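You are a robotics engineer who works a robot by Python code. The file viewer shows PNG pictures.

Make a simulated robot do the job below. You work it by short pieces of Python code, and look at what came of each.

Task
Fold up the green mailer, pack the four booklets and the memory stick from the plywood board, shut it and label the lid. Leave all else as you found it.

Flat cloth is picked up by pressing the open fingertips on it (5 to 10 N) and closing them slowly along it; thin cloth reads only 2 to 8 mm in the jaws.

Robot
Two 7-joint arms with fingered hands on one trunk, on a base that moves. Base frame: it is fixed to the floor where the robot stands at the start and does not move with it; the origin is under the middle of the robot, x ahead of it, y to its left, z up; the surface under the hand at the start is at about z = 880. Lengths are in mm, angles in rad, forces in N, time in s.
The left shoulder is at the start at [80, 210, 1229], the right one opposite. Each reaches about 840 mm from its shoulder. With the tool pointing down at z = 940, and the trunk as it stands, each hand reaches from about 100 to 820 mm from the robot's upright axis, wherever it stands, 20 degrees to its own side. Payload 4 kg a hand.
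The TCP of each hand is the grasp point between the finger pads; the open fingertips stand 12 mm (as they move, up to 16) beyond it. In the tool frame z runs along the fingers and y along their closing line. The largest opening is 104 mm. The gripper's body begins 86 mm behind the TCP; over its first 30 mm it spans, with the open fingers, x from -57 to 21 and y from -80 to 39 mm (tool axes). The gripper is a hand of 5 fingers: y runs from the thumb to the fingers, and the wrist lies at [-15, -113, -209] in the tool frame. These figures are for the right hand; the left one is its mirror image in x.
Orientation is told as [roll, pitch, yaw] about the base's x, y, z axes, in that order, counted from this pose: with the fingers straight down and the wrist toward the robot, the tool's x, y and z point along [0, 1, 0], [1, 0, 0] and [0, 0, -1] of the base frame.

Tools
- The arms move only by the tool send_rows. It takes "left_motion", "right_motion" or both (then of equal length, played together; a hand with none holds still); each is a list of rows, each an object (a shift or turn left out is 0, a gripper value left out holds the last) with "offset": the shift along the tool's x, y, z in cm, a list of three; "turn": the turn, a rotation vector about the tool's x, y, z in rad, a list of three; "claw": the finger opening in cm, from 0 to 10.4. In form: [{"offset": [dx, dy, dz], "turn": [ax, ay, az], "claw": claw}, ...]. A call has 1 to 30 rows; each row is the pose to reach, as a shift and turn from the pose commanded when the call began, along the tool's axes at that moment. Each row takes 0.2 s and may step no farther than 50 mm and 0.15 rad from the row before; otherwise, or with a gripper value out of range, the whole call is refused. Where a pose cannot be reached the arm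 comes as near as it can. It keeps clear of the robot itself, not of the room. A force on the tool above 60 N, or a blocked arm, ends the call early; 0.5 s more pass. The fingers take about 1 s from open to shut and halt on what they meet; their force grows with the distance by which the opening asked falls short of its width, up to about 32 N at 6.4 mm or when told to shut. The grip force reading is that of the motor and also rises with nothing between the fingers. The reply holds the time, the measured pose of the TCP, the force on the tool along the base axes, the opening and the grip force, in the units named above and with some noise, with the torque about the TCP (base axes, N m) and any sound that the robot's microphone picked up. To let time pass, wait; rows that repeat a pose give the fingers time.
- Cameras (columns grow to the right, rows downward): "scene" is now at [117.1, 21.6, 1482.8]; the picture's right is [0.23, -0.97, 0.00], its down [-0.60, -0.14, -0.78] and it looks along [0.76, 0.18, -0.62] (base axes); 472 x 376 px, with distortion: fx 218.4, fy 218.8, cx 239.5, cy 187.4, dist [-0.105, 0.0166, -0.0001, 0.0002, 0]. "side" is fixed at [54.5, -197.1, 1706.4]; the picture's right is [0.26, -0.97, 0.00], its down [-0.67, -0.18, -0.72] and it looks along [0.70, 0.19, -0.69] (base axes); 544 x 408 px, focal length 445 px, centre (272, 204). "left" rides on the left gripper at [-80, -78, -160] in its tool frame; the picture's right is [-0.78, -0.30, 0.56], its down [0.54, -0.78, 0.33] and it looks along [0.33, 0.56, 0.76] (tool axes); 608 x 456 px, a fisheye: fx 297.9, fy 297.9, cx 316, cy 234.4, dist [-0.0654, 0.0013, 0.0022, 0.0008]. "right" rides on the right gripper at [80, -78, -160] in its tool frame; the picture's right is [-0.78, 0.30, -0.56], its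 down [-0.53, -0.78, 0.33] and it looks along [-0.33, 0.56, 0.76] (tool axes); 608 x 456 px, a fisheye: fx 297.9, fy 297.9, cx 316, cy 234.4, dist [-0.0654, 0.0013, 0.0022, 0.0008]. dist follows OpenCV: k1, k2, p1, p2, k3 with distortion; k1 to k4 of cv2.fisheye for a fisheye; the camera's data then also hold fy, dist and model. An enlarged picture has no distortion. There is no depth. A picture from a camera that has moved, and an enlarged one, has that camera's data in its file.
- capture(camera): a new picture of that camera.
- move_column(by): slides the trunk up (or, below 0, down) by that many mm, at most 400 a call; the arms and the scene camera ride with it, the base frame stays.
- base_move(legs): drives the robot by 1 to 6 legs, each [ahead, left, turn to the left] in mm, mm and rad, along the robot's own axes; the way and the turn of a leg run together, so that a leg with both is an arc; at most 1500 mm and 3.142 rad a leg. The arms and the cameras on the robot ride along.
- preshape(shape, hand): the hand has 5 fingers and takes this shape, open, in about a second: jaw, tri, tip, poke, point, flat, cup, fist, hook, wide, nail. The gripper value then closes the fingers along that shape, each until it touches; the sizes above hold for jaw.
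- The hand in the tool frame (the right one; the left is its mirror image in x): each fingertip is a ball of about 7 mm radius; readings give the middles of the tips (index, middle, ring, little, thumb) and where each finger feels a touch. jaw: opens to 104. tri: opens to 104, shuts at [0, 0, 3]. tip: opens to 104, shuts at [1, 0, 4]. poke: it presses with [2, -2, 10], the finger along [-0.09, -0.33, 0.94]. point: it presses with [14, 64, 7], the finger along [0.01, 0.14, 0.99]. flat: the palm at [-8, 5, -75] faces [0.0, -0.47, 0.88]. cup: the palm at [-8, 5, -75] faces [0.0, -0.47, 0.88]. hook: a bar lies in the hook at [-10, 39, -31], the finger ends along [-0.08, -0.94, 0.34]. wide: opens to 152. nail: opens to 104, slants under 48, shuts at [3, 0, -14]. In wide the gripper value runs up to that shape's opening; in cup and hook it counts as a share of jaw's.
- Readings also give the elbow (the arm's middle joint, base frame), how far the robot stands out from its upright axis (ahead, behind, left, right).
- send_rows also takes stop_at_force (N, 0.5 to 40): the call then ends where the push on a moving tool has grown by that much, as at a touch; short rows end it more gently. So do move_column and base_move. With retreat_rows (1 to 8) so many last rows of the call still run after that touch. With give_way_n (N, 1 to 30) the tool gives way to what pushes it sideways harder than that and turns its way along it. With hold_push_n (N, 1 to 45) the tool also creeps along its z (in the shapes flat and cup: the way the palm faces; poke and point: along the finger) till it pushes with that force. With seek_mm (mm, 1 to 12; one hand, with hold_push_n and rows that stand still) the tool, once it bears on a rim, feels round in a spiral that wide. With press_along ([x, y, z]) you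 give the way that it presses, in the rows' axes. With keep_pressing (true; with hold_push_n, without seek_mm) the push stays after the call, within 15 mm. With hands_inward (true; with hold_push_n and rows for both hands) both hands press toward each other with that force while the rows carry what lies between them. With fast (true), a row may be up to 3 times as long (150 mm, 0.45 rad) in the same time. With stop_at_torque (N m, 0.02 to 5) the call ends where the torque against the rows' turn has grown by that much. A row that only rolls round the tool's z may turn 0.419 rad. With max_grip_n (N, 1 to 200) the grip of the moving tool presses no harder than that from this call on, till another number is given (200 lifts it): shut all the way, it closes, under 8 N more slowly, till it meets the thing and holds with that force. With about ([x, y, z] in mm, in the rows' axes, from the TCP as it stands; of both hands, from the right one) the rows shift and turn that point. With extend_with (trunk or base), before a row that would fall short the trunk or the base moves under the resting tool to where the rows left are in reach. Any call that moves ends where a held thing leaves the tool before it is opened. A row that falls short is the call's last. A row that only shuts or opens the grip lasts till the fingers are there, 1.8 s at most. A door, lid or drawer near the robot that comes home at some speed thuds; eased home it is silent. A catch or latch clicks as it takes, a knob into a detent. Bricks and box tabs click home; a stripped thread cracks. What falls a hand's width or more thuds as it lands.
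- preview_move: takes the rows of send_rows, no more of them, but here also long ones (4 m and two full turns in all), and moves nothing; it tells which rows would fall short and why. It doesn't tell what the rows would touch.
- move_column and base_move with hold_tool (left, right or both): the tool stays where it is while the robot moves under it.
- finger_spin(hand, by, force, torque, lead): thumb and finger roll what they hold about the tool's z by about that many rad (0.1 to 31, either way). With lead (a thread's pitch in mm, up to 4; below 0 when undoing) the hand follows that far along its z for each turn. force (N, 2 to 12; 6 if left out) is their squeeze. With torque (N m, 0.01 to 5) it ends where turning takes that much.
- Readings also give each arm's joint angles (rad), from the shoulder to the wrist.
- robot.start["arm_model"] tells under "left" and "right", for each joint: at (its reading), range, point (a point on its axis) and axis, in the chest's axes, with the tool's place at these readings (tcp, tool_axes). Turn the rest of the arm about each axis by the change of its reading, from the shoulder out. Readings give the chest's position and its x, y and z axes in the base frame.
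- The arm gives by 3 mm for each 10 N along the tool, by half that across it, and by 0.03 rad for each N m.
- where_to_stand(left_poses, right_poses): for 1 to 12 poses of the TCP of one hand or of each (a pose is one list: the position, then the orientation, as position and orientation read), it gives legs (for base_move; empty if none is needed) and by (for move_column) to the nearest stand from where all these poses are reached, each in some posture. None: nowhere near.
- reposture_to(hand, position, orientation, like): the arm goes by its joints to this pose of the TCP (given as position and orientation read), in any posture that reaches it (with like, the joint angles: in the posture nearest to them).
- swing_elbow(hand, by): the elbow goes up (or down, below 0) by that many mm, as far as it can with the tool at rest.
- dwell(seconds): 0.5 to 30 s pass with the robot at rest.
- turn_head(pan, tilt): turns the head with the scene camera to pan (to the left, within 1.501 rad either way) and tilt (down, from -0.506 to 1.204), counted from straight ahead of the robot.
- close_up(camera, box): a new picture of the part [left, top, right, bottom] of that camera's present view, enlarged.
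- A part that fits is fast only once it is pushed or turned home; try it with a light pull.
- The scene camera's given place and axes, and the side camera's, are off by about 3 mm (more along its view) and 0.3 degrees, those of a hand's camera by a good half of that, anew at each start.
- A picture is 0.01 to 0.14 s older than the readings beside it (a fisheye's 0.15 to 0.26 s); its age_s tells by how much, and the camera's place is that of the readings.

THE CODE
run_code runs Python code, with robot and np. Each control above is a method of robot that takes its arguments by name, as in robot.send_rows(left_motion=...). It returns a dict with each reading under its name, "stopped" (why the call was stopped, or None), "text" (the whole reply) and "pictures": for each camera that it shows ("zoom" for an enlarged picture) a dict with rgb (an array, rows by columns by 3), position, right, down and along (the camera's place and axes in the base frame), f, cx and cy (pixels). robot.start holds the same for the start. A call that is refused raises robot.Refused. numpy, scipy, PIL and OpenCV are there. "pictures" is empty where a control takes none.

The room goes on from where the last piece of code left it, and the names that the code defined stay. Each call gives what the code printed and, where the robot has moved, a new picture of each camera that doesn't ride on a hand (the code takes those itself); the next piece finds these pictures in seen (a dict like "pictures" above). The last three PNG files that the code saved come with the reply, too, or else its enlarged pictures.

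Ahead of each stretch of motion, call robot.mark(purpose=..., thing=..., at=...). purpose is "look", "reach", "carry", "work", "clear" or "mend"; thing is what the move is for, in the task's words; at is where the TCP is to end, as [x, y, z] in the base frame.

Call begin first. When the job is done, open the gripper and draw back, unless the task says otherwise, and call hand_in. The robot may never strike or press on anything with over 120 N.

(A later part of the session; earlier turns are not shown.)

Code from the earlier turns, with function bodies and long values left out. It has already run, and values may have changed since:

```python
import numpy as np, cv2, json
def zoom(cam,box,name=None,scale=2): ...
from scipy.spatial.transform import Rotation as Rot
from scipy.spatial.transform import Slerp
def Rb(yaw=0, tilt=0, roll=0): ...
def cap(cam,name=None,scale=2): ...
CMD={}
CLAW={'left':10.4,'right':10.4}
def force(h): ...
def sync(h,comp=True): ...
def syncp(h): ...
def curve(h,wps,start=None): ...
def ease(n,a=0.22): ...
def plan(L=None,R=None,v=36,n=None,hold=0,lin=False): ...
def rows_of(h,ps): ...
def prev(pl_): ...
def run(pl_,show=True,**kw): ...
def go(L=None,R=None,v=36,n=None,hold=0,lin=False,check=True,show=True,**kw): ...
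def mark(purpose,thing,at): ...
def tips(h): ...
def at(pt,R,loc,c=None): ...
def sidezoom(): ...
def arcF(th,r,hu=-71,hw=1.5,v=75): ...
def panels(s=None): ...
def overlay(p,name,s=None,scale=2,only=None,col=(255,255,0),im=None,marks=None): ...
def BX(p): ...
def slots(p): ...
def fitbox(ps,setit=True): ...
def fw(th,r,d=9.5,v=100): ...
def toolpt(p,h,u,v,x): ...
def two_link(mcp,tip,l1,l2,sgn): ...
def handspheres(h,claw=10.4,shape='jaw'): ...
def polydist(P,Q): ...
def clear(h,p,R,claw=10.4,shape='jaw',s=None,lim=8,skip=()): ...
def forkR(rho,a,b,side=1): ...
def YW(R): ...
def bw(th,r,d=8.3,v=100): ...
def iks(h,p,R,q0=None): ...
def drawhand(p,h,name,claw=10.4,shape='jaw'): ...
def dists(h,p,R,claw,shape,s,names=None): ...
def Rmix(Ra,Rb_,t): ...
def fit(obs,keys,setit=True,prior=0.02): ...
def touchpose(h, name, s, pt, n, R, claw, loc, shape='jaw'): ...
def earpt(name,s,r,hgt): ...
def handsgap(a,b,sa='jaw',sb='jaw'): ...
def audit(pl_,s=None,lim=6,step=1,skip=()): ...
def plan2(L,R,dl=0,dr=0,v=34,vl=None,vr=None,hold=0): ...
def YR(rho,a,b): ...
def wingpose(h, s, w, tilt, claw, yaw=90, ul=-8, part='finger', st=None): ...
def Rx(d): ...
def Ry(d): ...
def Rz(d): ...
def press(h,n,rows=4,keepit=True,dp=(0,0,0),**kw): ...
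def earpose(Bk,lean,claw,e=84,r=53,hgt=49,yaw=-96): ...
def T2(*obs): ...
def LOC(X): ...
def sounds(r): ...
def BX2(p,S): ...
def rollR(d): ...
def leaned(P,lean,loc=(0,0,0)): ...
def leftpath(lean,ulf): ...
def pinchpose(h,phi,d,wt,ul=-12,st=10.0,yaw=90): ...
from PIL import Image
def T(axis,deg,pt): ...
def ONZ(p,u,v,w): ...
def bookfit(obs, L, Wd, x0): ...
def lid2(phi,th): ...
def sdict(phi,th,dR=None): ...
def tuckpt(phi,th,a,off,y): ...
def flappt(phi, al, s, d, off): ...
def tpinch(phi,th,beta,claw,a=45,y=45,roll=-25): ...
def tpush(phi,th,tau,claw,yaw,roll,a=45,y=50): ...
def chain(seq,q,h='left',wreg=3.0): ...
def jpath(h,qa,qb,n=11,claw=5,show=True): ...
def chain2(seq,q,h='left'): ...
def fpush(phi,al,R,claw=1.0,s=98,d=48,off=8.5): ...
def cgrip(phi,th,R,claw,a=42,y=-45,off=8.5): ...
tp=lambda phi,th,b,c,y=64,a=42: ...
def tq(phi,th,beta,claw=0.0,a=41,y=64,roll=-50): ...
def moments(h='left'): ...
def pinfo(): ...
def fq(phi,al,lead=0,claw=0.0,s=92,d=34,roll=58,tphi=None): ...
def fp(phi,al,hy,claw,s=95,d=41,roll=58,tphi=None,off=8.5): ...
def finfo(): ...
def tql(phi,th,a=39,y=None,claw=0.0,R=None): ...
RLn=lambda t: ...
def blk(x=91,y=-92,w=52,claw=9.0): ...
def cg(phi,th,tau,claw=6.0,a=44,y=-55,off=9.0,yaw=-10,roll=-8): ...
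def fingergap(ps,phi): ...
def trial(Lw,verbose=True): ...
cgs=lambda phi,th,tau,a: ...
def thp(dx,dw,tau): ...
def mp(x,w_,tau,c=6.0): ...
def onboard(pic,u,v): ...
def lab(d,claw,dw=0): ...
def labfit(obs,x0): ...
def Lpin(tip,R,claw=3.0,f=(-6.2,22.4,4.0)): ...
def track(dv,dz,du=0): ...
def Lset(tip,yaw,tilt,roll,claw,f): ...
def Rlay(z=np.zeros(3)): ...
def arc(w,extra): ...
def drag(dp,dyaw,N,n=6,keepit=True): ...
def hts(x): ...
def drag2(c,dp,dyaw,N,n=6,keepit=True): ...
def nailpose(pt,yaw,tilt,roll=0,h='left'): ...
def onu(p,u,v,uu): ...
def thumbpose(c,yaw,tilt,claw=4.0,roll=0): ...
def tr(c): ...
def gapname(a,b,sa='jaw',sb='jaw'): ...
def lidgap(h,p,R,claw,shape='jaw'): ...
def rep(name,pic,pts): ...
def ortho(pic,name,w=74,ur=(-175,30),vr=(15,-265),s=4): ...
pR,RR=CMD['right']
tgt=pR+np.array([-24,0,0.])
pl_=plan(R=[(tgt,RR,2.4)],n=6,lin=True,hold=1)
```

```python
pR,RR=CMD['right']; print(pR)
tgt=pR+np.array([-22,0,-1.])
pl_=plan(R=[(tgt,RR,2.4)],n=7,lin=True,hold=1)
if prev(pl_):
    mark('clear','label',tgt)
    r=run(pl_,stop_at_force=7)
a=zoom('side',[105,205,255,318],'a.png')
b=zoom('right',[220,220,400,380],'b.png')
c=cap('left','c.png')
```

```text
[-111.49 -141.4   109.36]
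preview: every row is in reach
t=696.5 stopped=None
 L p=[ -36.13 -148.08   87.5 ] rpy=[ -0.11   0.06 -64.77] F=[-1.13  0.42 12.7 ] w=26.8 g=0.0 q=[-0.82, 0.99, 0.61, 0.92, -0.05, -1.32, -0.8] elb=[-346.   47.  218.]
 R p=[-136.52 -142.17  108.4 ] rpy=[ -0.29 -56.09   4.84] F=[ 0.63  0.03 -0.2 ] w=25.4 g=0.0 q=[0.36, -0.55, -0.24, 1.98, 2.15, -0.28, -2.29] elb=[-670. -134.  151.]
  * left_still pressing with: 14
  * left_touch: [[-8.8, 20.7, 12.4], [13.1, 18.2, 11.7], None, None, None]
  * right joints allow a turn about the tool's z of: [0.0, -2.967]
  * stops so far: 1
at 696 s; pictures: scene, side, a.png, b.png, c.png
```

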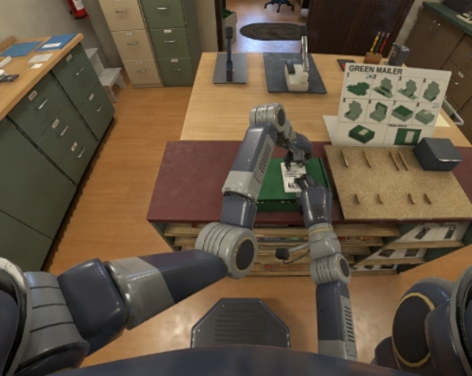

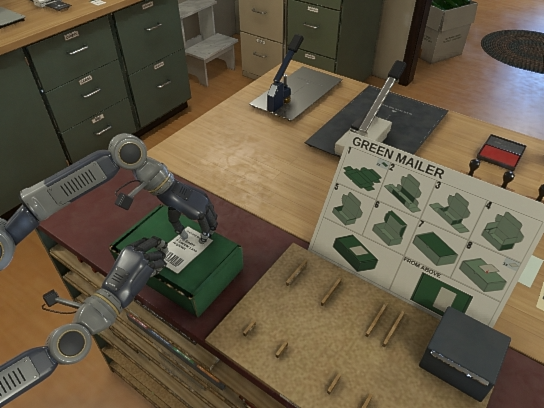

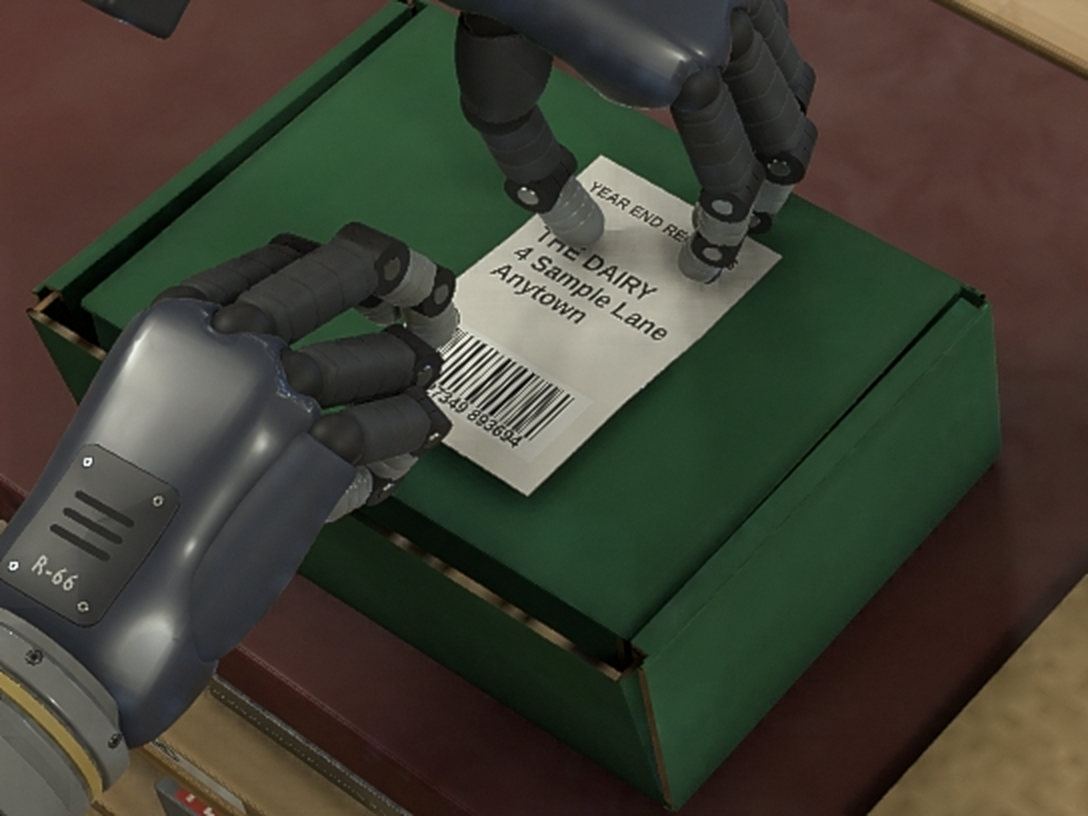

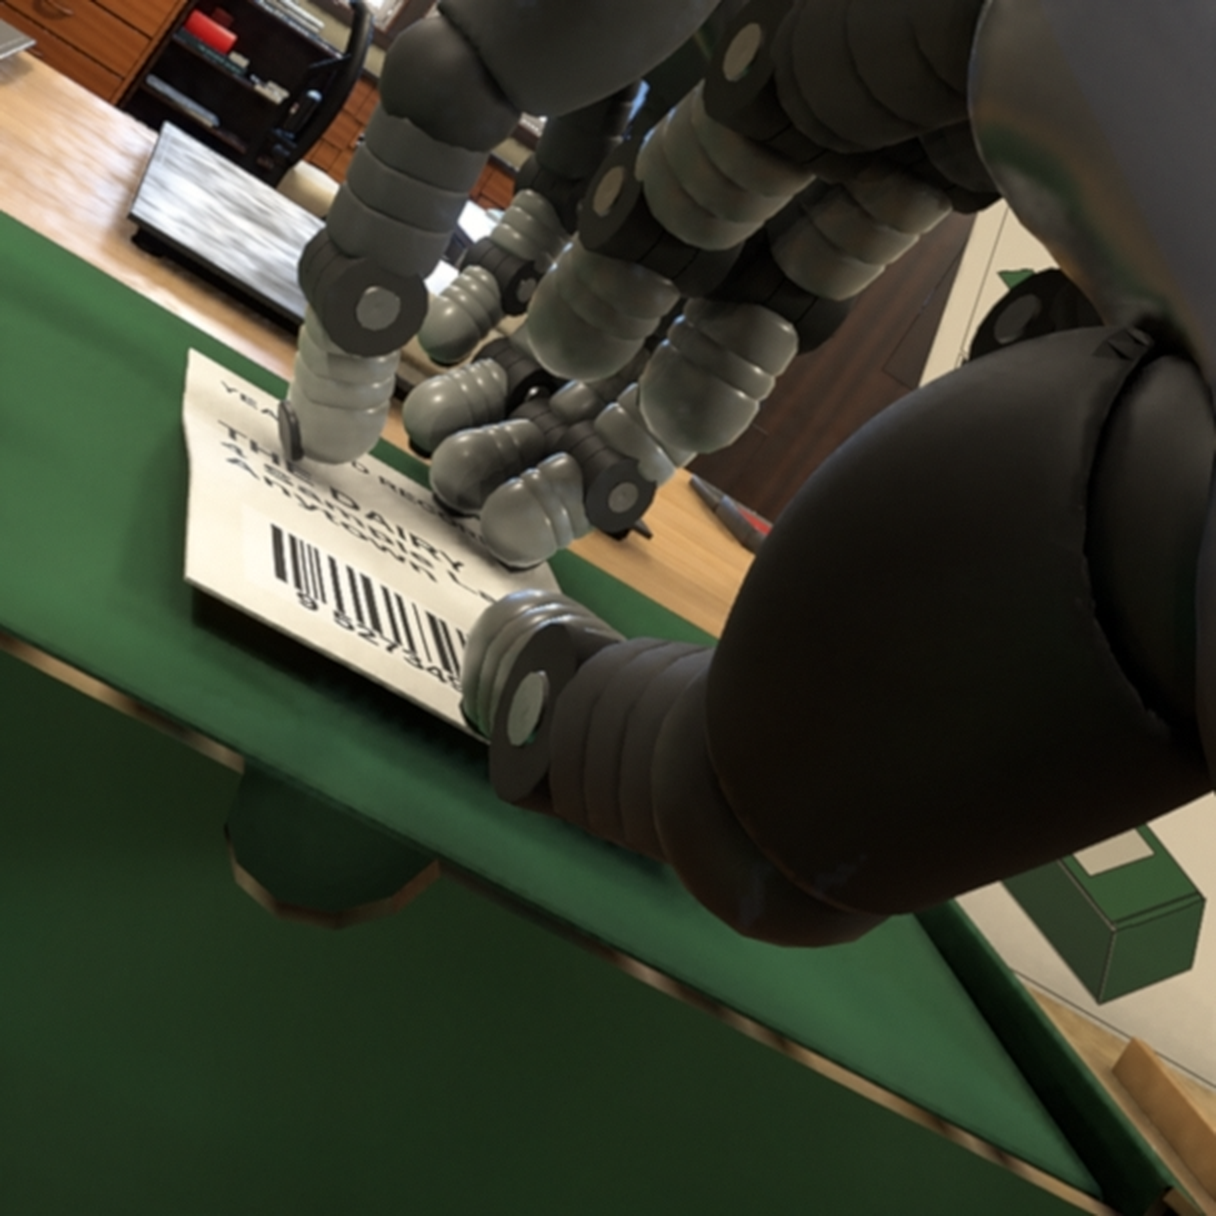

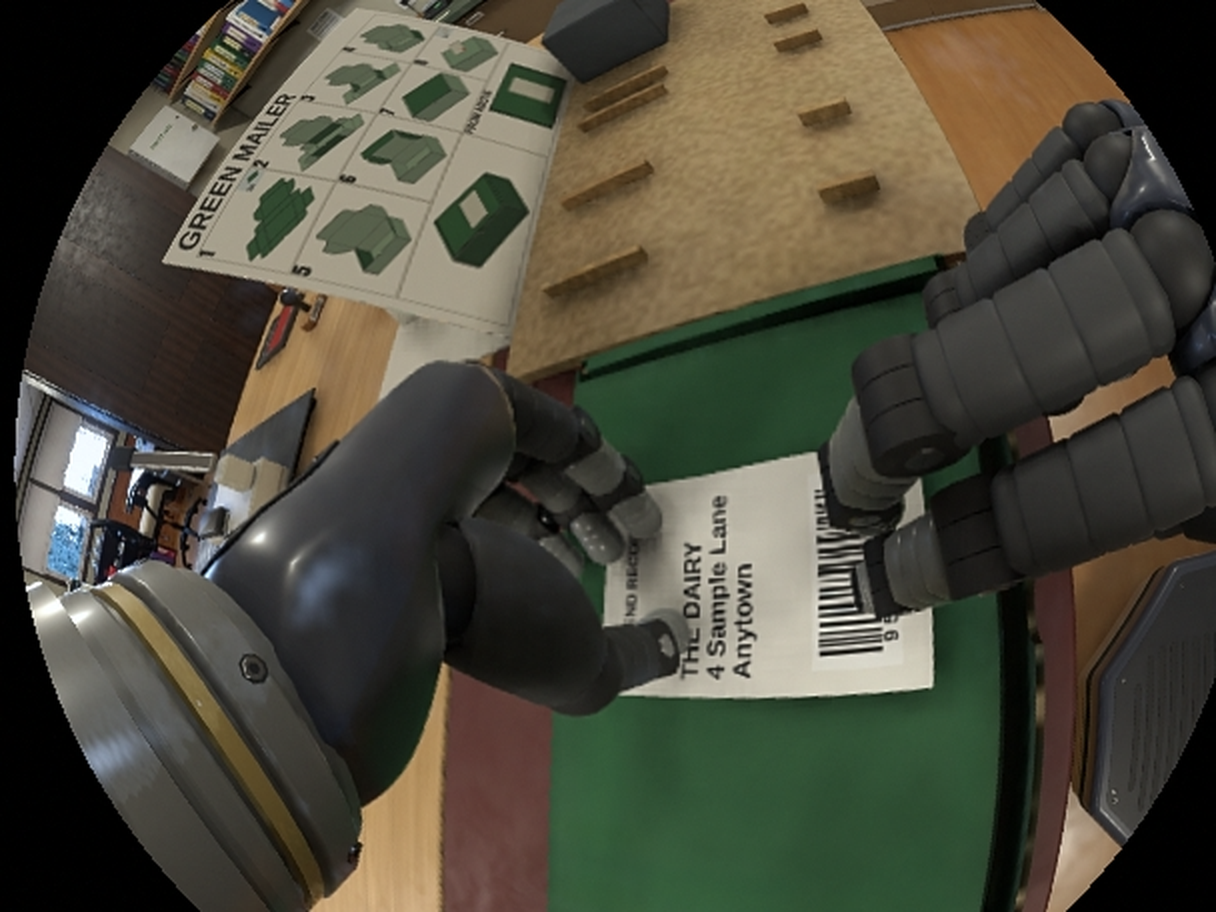

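```python
syncp('left'); print(CMD['left'][0])
RLp=Rb(-68,1,0)
pl_=plan(L=[(np.array([-44,-146.,97]),RLp,2.5),(np.array([-66,-145.5,99]),RLp,2.5),(np.array([-73,-145.5,88]),RLp,2.5)],
         R=[(np.array([-175,-160,122.]),Rb(10,54,0),3.0),(np.array([-225,-230,165.]),Rb(18,46,0),8.0),(np.array([-250,-300,200.]),Rb(20,40,0),10.0)],v=34)
for x,y in zip(pl_['left'],pl_['right']): print(np.round(x[0]),np.round(y[0]),gapname(x,y),list(lidgap('right',*y).items())[0])
prev(pl_)
```

```text
[ -35.72 -144.47   77.89]
[ -36. -145.   83.] [-148. -146.  112.] (62, 'cam', 'i1') ('t2', np.float64(11.8))
[ -39. -146.   91.] [-173. -159.  121.] (74, 'cam', 'i1') ('t2', np.float64(26.4))
[ -43. -146.   97.] [-194. -179.  135.] (83, 'cam', 'i1') ('t2', np.float64(51.3))
[ -50. -146.   98.] [-212. -205.  151.] (93, 'cam', 'i1') ('t2', np.float64(77.4))
[ -60. -146.   99.] [-226. -233.  166.] (108, 'cam', 'i2') ('t2', np.float64(101.2))
[ -67. -146.   99.] [-238. -261.  181.] (126, 'cam', 'iT') ('t2', np.float64(123.8))
[ -71. -146.   92.] [-247. -287.  194.] (144, 'cam', 'iT') ('t2', np.float64(146.7))
[ -73. -146.   88.] [-250. -300.  200.] (155, 'cam', 'iT') ('t2', np.float64(158.3))
preview: every row is in reach
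at 696 s; pictures: scene, side
```

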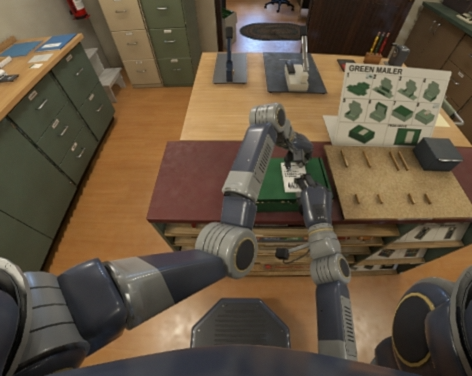

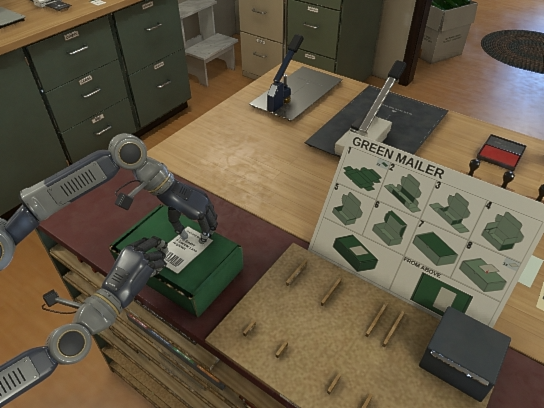

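```python
pl_=plan(L=[(np.array([-36,-146.,95]),Rb(-65.5,0,0),2.5),(np.array([-62,-145.5,100]),RLp,2.5),(np.array([-70,-145.5,86]),RLp,2.5)],
         R=[(np.array([-175,-160,122.]),Rb(10,54,0),3.0),(np.array([-225,-230,165.]),Rb(18,46,0),8.0),(np.array([-250,-300,200.]),Rb(20,40,0),10.0)],v=32)
print([np.round(x[0]).tolist() for x in pl_['left']])
if prev(pl_):
    mark('work','label',np.array([-70,-145.5,85.]))
    r=run(pl_,show=False)
    r=press('left',14,rows=7,keepit=False)
a=zoom('side',[105,205,255,318],'a.png')
c=cap('left','c.png')
```

```text
[[-36.0, -145.0, 82.0], [-36.0, -146.0, 90.0], [-36.0, -146.0, 95.0], [-41.0, -146.0, 98.0], [-52.0, -146.0, 99.0], [-61.0, -146.0, 100.0], [-66.0, -146.0, 97.0], [-69.0, -146.0, 90.0], [-70.0, -146.0, 86.0]]
preview: every row is in reach
t=701.4 stopped=None
 L p=[ -71.51 -148.28   85.7 ] rpy=[  0.29  -0.8  -67.92] F=[-0.46  1.75 13.9 ] w=24.8 g=0.0 q=[-0.89, 0.89, 0.61, 1.08, 0.01, -1.39, -0.83] elb=[-371.   49.  196.]
 R p=[-252.03 -299.73  199.  ] rpy=[ -0.11 -39.82  19.91] F=[-0.22  0.02 -0.2 ] w=95.3 g=0.0 q=[-0.46, -0.92, 1.29, 2.22, 1.98, -0.88, -1.11] elb=[-727. -278.  219.]
  * left_mean force: [0.17, 1.69, 12.67]
  * left_touch: [None, None, None, None, [-3.9, -24.1, 11.9]]
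  * right_mean force: [-0.02, -0.08, 0.11]
  * left joints allow a turn about the tool's z of: [0.873, -2.094]
  * stops so far: 1
at 701 s; pictures: scene, side, a.png, c.png
```

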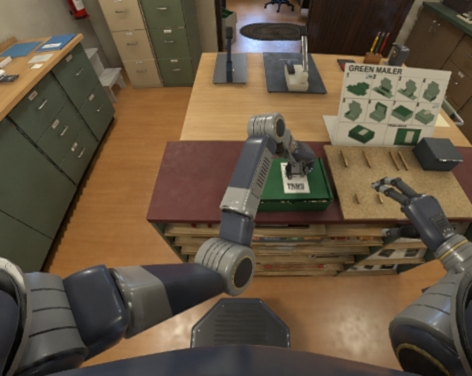

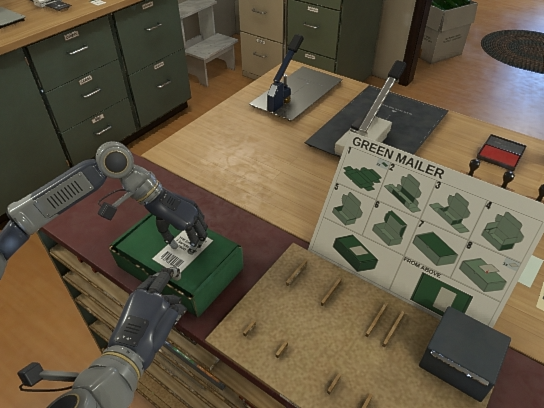

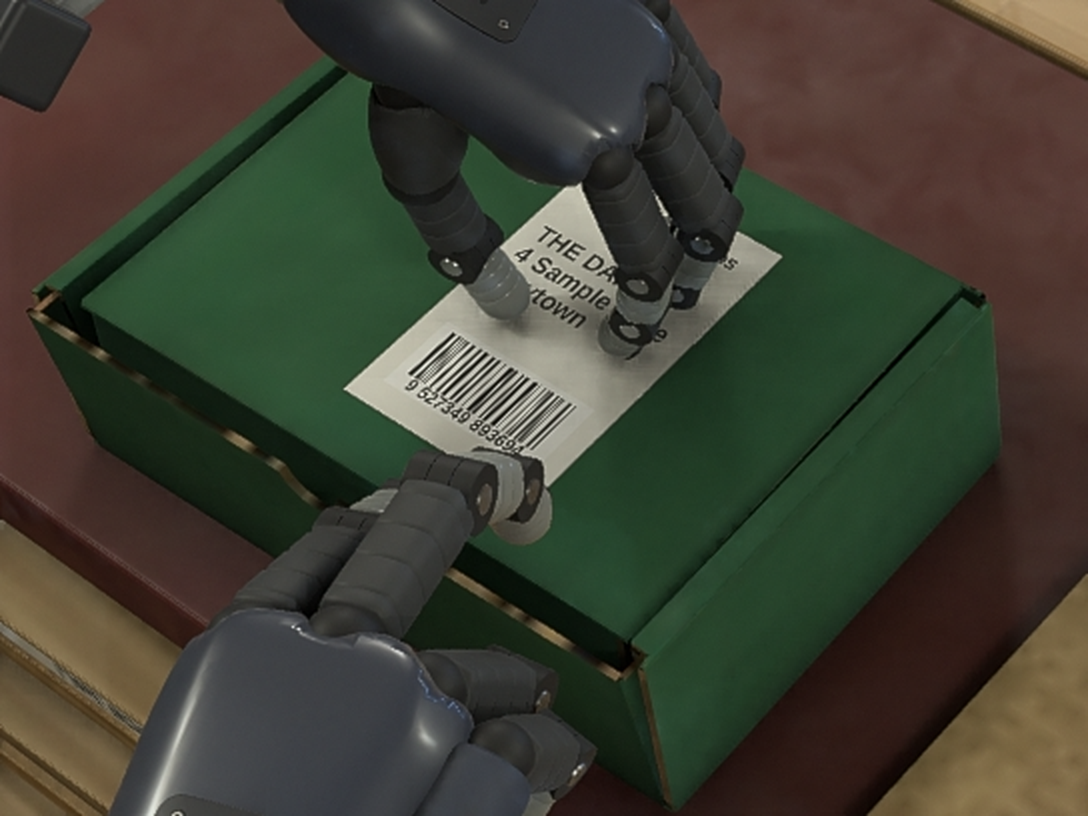

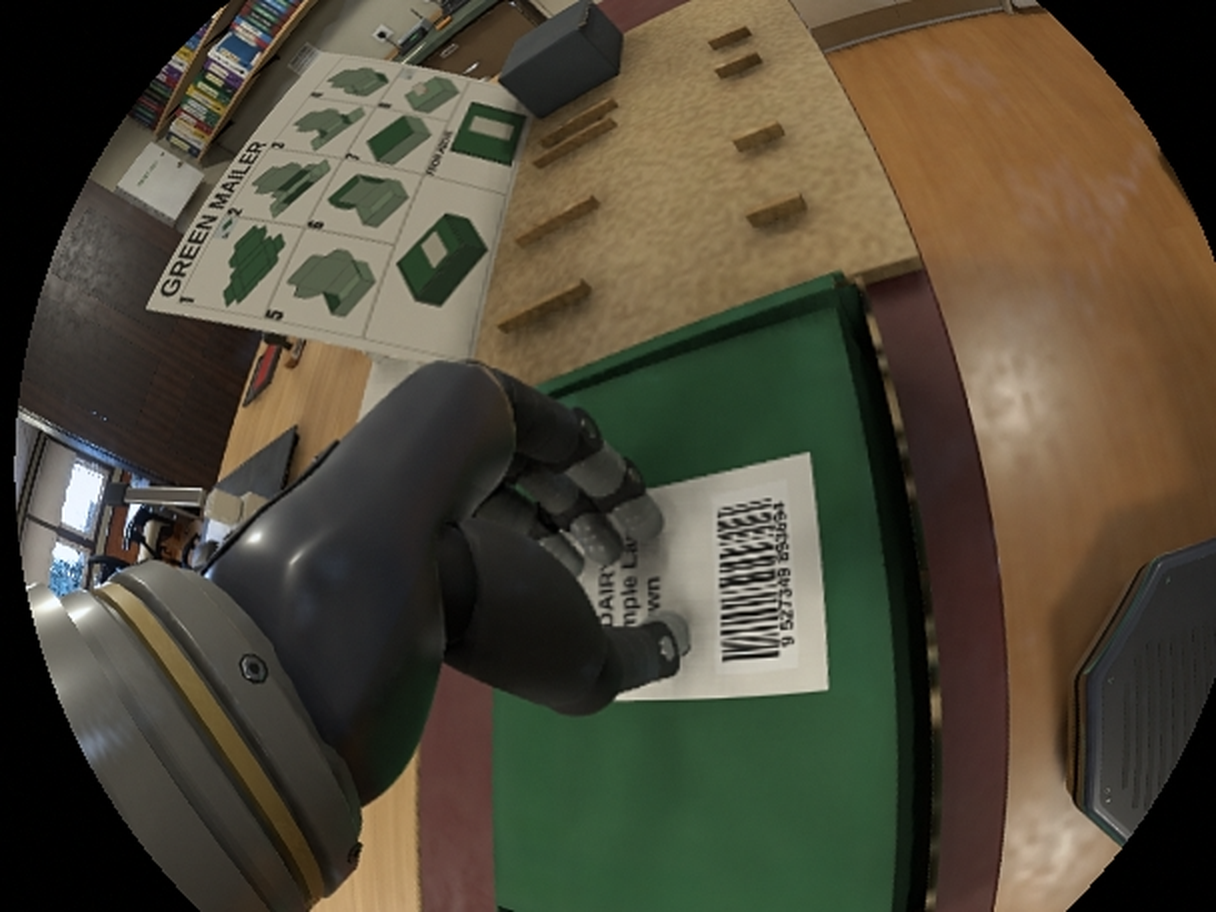

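```python
def rock(h,Rto,n,rows=4,hold=2,**kw):
    p,R=CMD[h]; d=(R.T@np.array([0,0,-1.])).tolist()
    sl=Slerp([0,1],Rot.from_matrix(np.array([R,Rto])))
    ps=[(p,sl((i+1)/rows).as_matrix(),CLAW[h]) for i in range(rows)]; ps+=[ps[-1]]*hold
    return run({h:ps},hold_push_n=n,press_along=d,**kw)
mark('work','label',np.array([-70,-145.5,85.]))
r=rock('left',Rb(-68,-3,0),14,rows=2,hold=3)
print(CMD['left'][0])
R1=Rb(-70,-3,0)
pl_=plan(L=[(np.array([-71,-145.5,93]),Rb(-68.3,-3,0),2.5),(np.array([-101,-145.5,97]),R1,2.5),(np.array([-110,-146,84]),R1,2.5)],v=16)
if prev(pl_):
    mark('work','label',np.array([-110,-146,84.]))
    r=run(pl_,show=False)
    r=press('left',14,rows=6,keepit=False)
    r=rock('left',Rb(-70,1.5,0),14,rows=2,hold=3)
a=zoom('side',[105,205,255,318],'a.png')
c=cap('left','c.png')
```

```text
t=702.9 stopped=None
 L p=[ -70.98 -150.22   85.5 ] rpy=[  0.     1.72 -67.75] F=[-1.24 -1.23 15.3 ] w=23.4 g=0.0 q=[-0.88, 0.92, 0.59, 1.03, -0.03, -1.4, -0.8] elb=[-367.   48.  202.]
 R p=[-251.83 -299.97  198.6 ] rpy=[ -0.11 -39.82  19.91] F=[ 1.02 -0.14 -0.5 ] w=95.3 g=0.0 q=[-0.46, -0.92, 1.28, 2.22, 1.98, -0.87, -1.11] elb=[-727. -278.  219.]
  * left_mean force: [-1.36, -0.66, 13.61]
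  * left_touch: [[-9.6, 19.4, 12.5], [12.5, 15.3, 10.6], None, None, None]
  * right_mean force: [-0.06, 0.06, -0.4]
  * left joints allow a turn about the tool's z of: [0.873, -2.094]
  * stops so far: 1
[ -70.31 -146.17   76.37]
preview: every row is in reach
t=706.3 stopped=None
 L p=[-112.34 -149.06   85.  ] rpy=[  0.11   1.95 -69.93] F=[-0.22  0.56 14.3 ] w=23.6 g=0.1 q=[-0.96, 0.83, 0.58, 1.2, 0.0, -1.48, -0.78] elb=[-394.   55.  182.]
 R p=[-251.86 -299.88  199.6 ] rpy=[ -0.06 -39.88  20.08] F=[0.15 0.17 0.  ] w=95.3 g=0.0 q=[-0.46, -0.92, 1.29, 2.22, 1.98, -0.87, -1.11] elb=[-726. -281.  219.]
  * left_mean force: [0.27, -0.43, 11.5]
  * left_touch: [[-9.7, 18.7, 10.4], [12.1, 15.4, 10.9], None, None, None]
  * right_mean force: [0.2, -0.08, 0.12]
  * left joints allow a turn about the tool's z of: [1.222, -2.269]
  * stops so far: 1
t=707.8 stopped=None
 L p=[-111.04 -147.17   84.9 ] rpy=[  0.46  -1.72 -69.87] F=[-0.66  2.   13.6 ] w=25.3 g=0.1 q=[-0.98, 0.78, 0.6, 1.26, 0.06, -1.44, -0.8] elb=[-400.   60.  172.]
 R p=[-251.51 -299.96  199.6 ] rpy=[ -0.06 -39.88  19.97] F=[ 0.5   0.09 -0.4 ] w=95.3 g=0.0 q=[-0.46, -0.92, 1.29, 2.21, 1.98, -0.87, -1.11] elb=[-726. -281.  219.]
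  * left_mean force: [0.6, 1.73, 13.61]
  * left_touch: [None, [13.1, 18.4, 12.2], None, None, [-4.0, -24.0, 12.0]]
  * right_mean force: [0.09, 0.08, -0.04]
  * left joints allow a turn about the tool's z of: [1.222, -2.443]
  * stops so far: 1
at 708 s; pictures: scene, side, a.png, c.png
```

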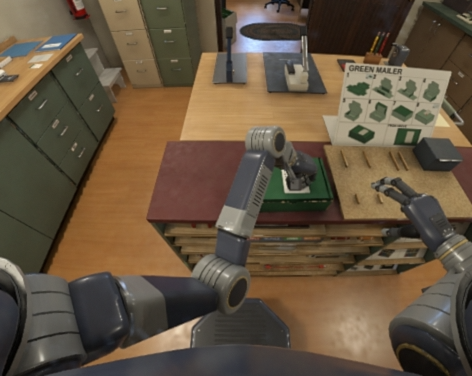

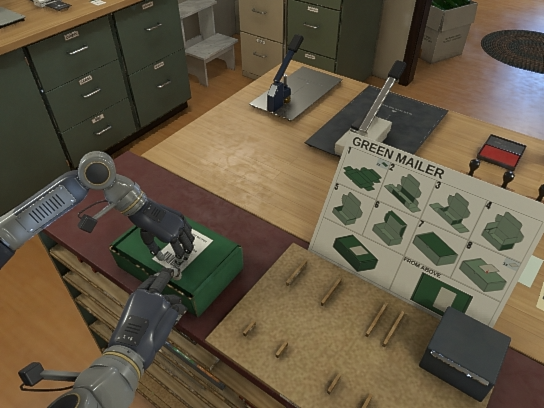

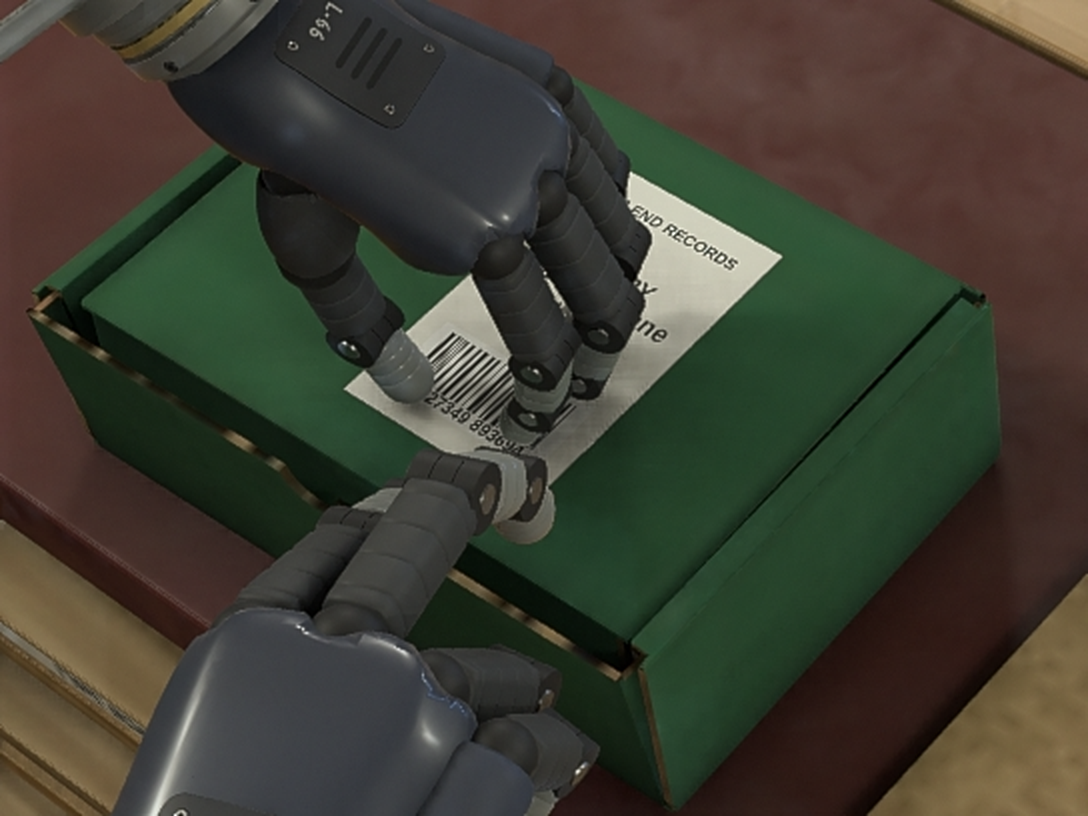

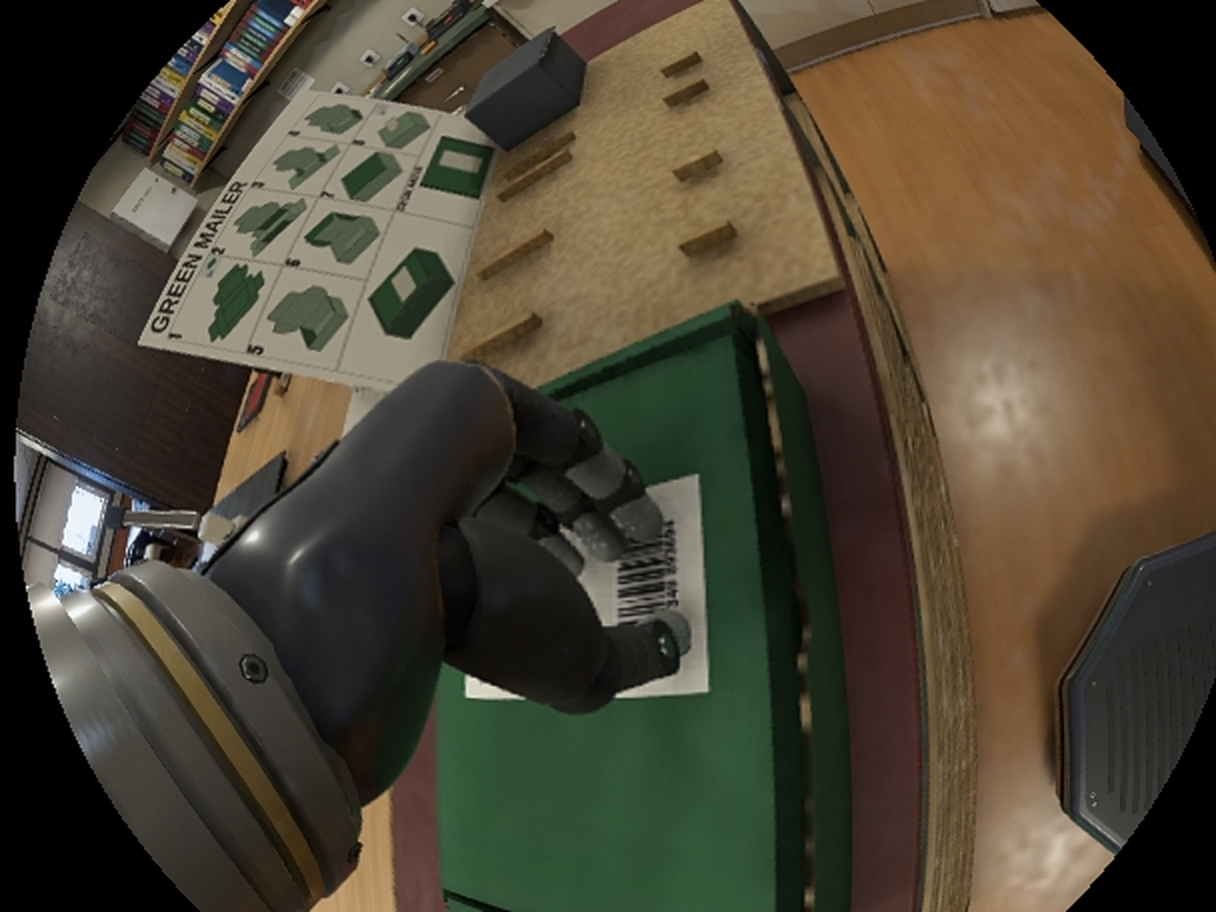

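```python
def bright(pic,name,g=0.55,scale=2):
    im=(255*(pic['rgb']/255.)**g).astype(np.uint8)
    Image.fromarray(im).resize((im.shape[1]*scale,im.shape[0]*scale),Image.LANCZOS).save(name)
z1=zoom('left',[320,130,440,250]); bright(z1,'a.png')
z2=zoom('right',[130,200,400,440]); bright(z2,'b.png')
z3=zoom('scene',[250,150,345,226]); bright(z3,'c.png',0.7)
import os,time
print(sorted([(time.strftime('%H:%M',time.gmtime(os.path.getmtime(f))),f) for f in os.listdir('.') if f.endswith('.png')]), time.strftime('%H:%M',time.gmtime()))
```

```text
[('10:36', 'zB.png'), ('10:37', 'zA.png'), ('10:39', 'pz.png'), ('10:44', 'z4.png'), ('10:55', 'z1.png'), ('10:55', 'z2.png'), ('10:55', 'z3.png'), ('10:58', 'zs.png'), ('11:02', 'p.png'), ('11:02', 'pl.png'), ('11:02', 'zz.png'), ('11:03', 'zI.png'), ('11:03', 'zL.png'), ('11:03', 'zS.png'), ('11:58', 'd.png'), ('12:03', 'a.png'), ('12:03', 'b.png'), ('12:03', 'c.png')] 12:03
at 708 s; pictures: a.png, b.png, c.png
```

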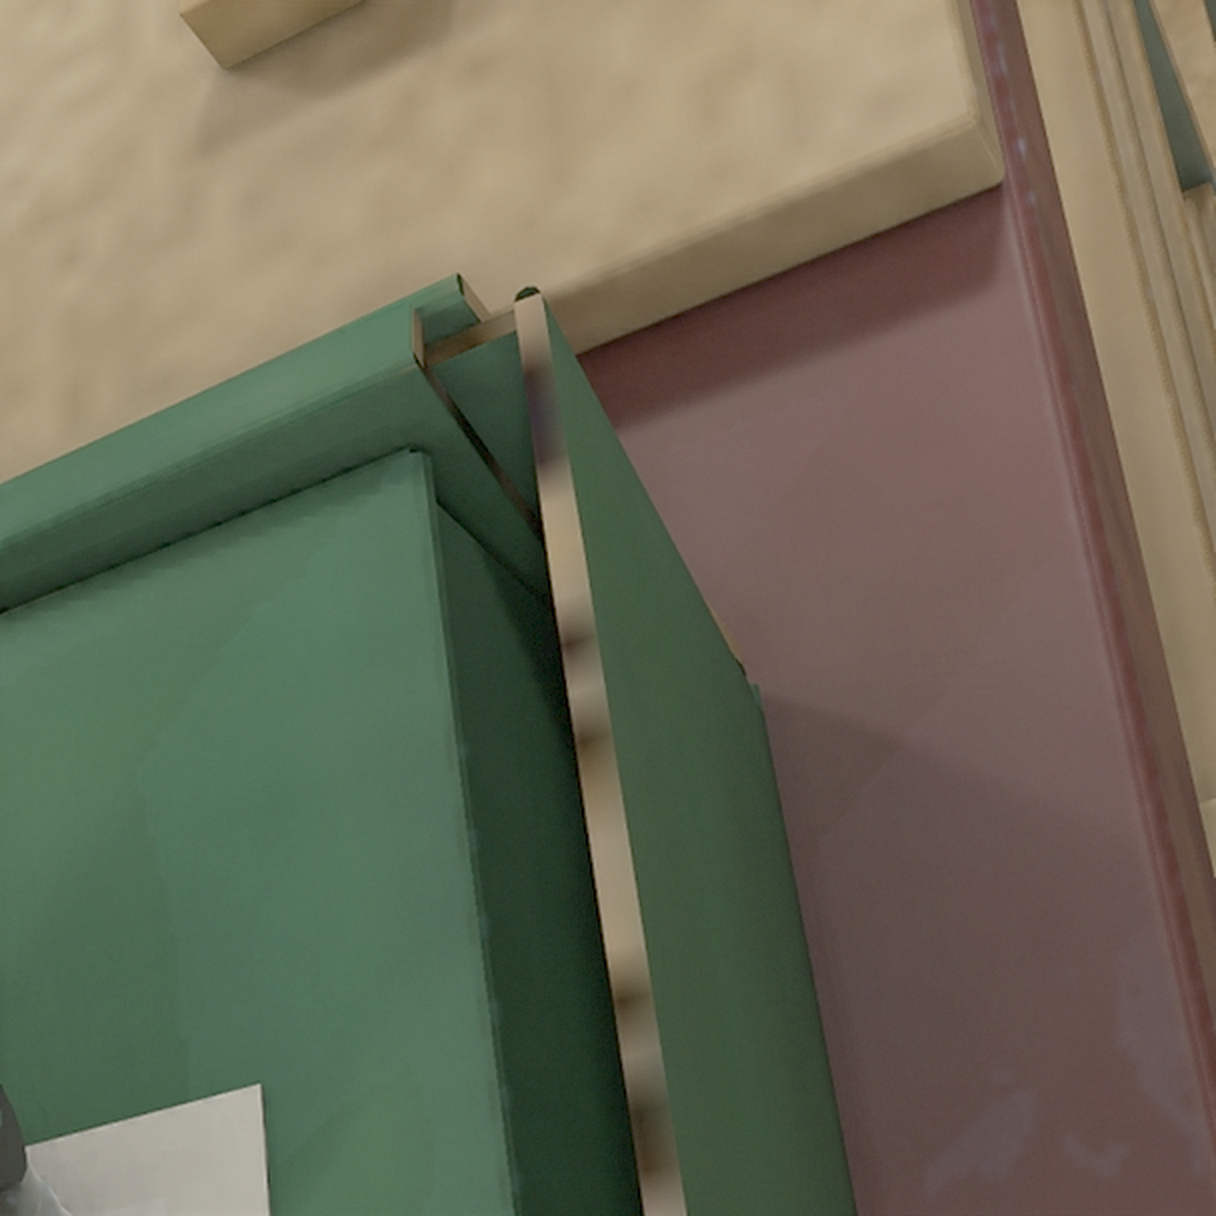

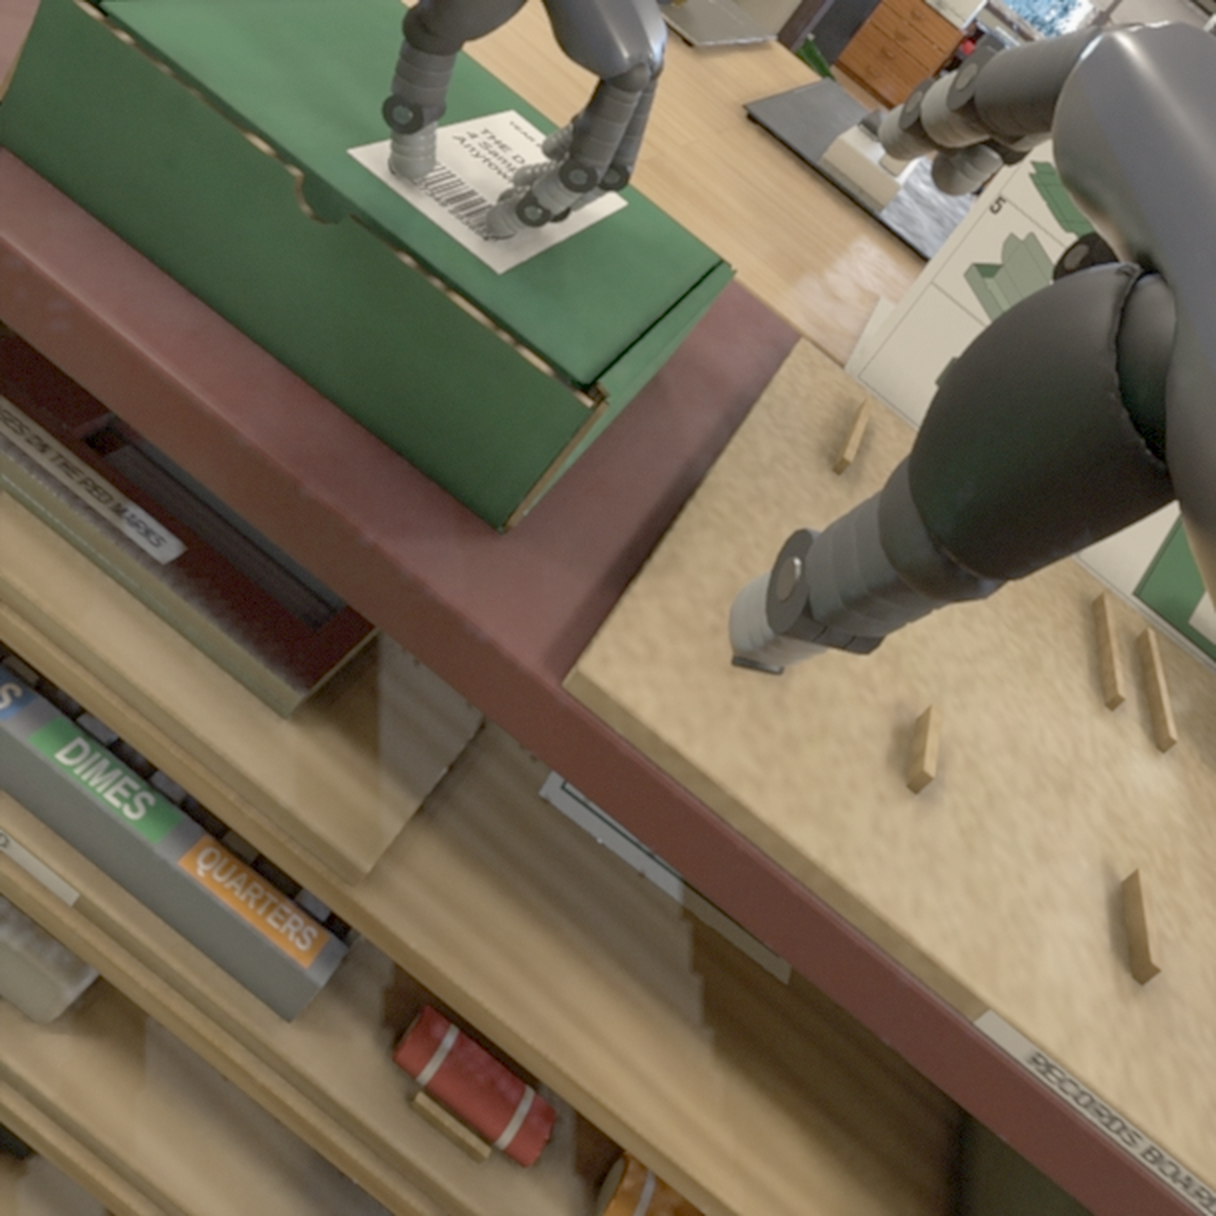

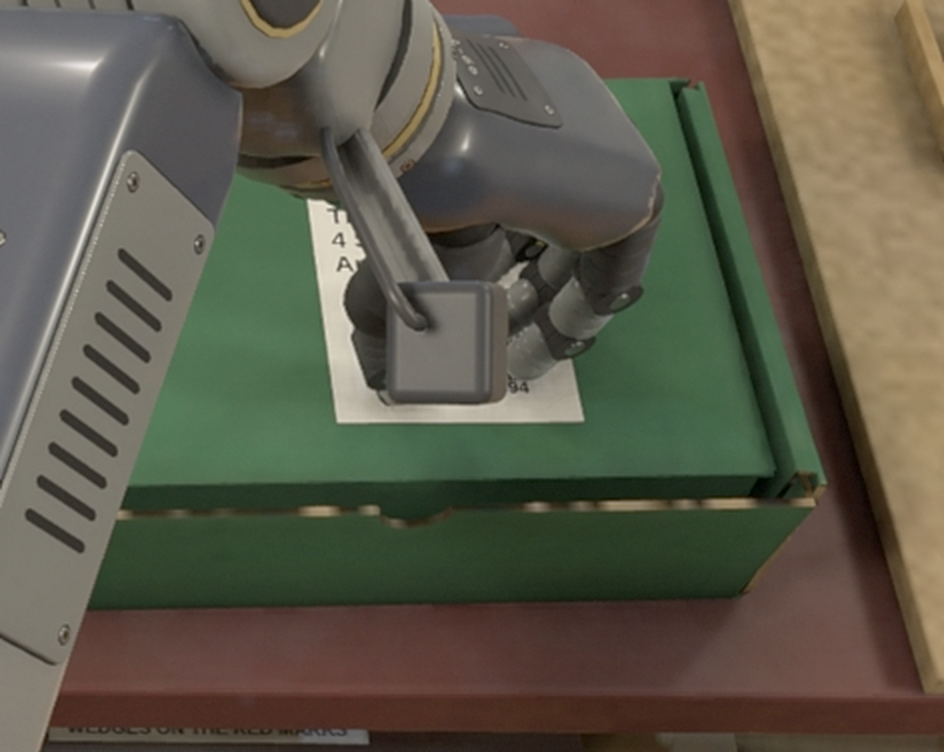

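```python
top=T2((z3,812,505),(z2,594,405),(z1,530,297),(a,620,677)); bot=T2((z3,742,596),(z2,502,530),(z1,757,687),(a,670,808))
print(top,bot)
print('same-camera: ',[ (np.round(ONZ(p,*t,73.5),1),np.round(ONZ(p,*b_,0.5),1)) for p,t,b_ in ((z3,(812,505),(742,596)),(z2,(594,405),(502,530)),(z1,(535,297),(757,687)),(a,(620,677),(670,808)))])
print('lid corner',T2((z3,773,474),(z1,425,452),(a,626,642),(z2,585,386)))
print('side wall top',T2((z1,458,275),(a,645,655),(z3,818,476)))
```

```text
(array([-158.68, -250.43,   74.89]), [2.8, 0.3, 2.5, 1.3]) (array([-153.24, -252.59,    4.49]), [4.0, 1.6, 2.8, 1.1])
same-camera:  [(array([-157.8, -254.2,   73.5]), array([-150.3, -258.8,    0.5])), (array([-157.2, -250.1,   73.5]), array([-150.5, -251. ,    0.5])), (array([-157.3, -249.1,   73.5]), array([-150.6, -252.6,    0.5])), (array([-159. , -248.7,   73.5]), array([-152.7, -250.2,    0.5]))]
lid corner (array([-147.08, -242.07,   71.44]), [3.4, 2.7, 2.0, 1.2])
side wall top (array([-151.88, -253.  ,   78.65]), [2.3, 0.6, 2.6])
at 708 s; pictures: none, as the robot has not moved
```

```python
ims=[Image.open(f).convert('RGB').resize((700,560)) for f in ('zS.png','zI.png','zL.png','zz.png','pl.png','zs.png')]
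M=Image.new('RGB',(2100,1120))
for i,im in enumerate(ims): M.paste(im,((i%3)*700,(i//3)*560))
M.save('m.png')
```

```text
at 708 s; pictures: none, as the robot has not moved
```

View m.png

```text
The path m.png is not an absolute path, it should start with `/`. Maybe you meant /m.png?
```

```python
print(os.getcwd()); M.resize((1575,840)).save('a.png')
```

```text
/workdir/runs/start0
at 708 s; pictures: a.png
```

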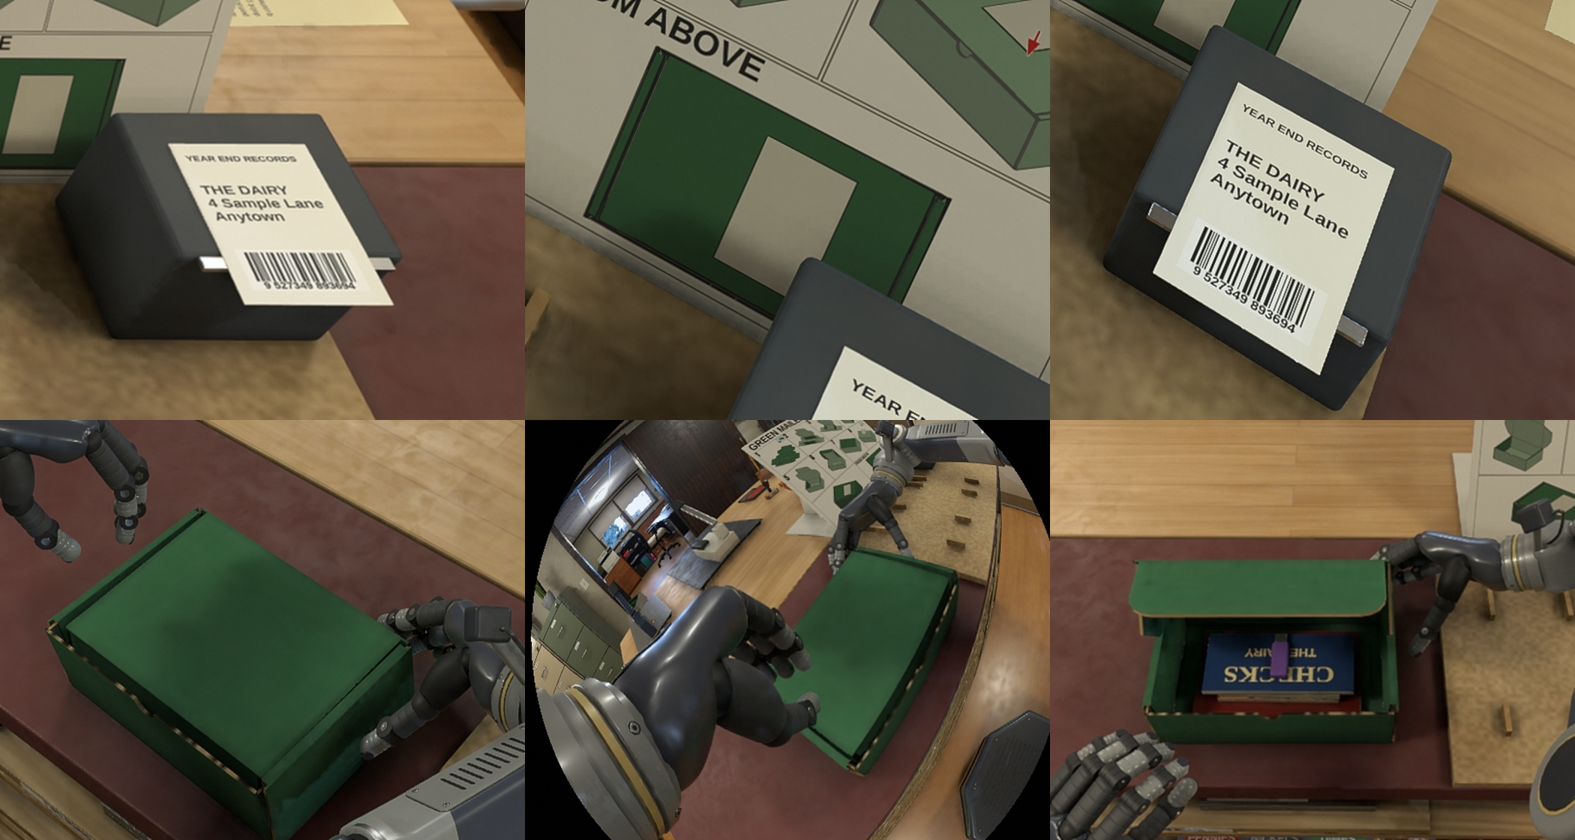

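```python
im=np.array(Image.open('zz.png').convert('RGB')); Image.fromarray((255*(im/255.)**0.6).astype(np.uint8)).save('a.png')
z=zoom('side',[100,185,270,320]); bright(z,'b.png',0.6)
```

```text
at 708 s; pictures: a.png, b.png
```

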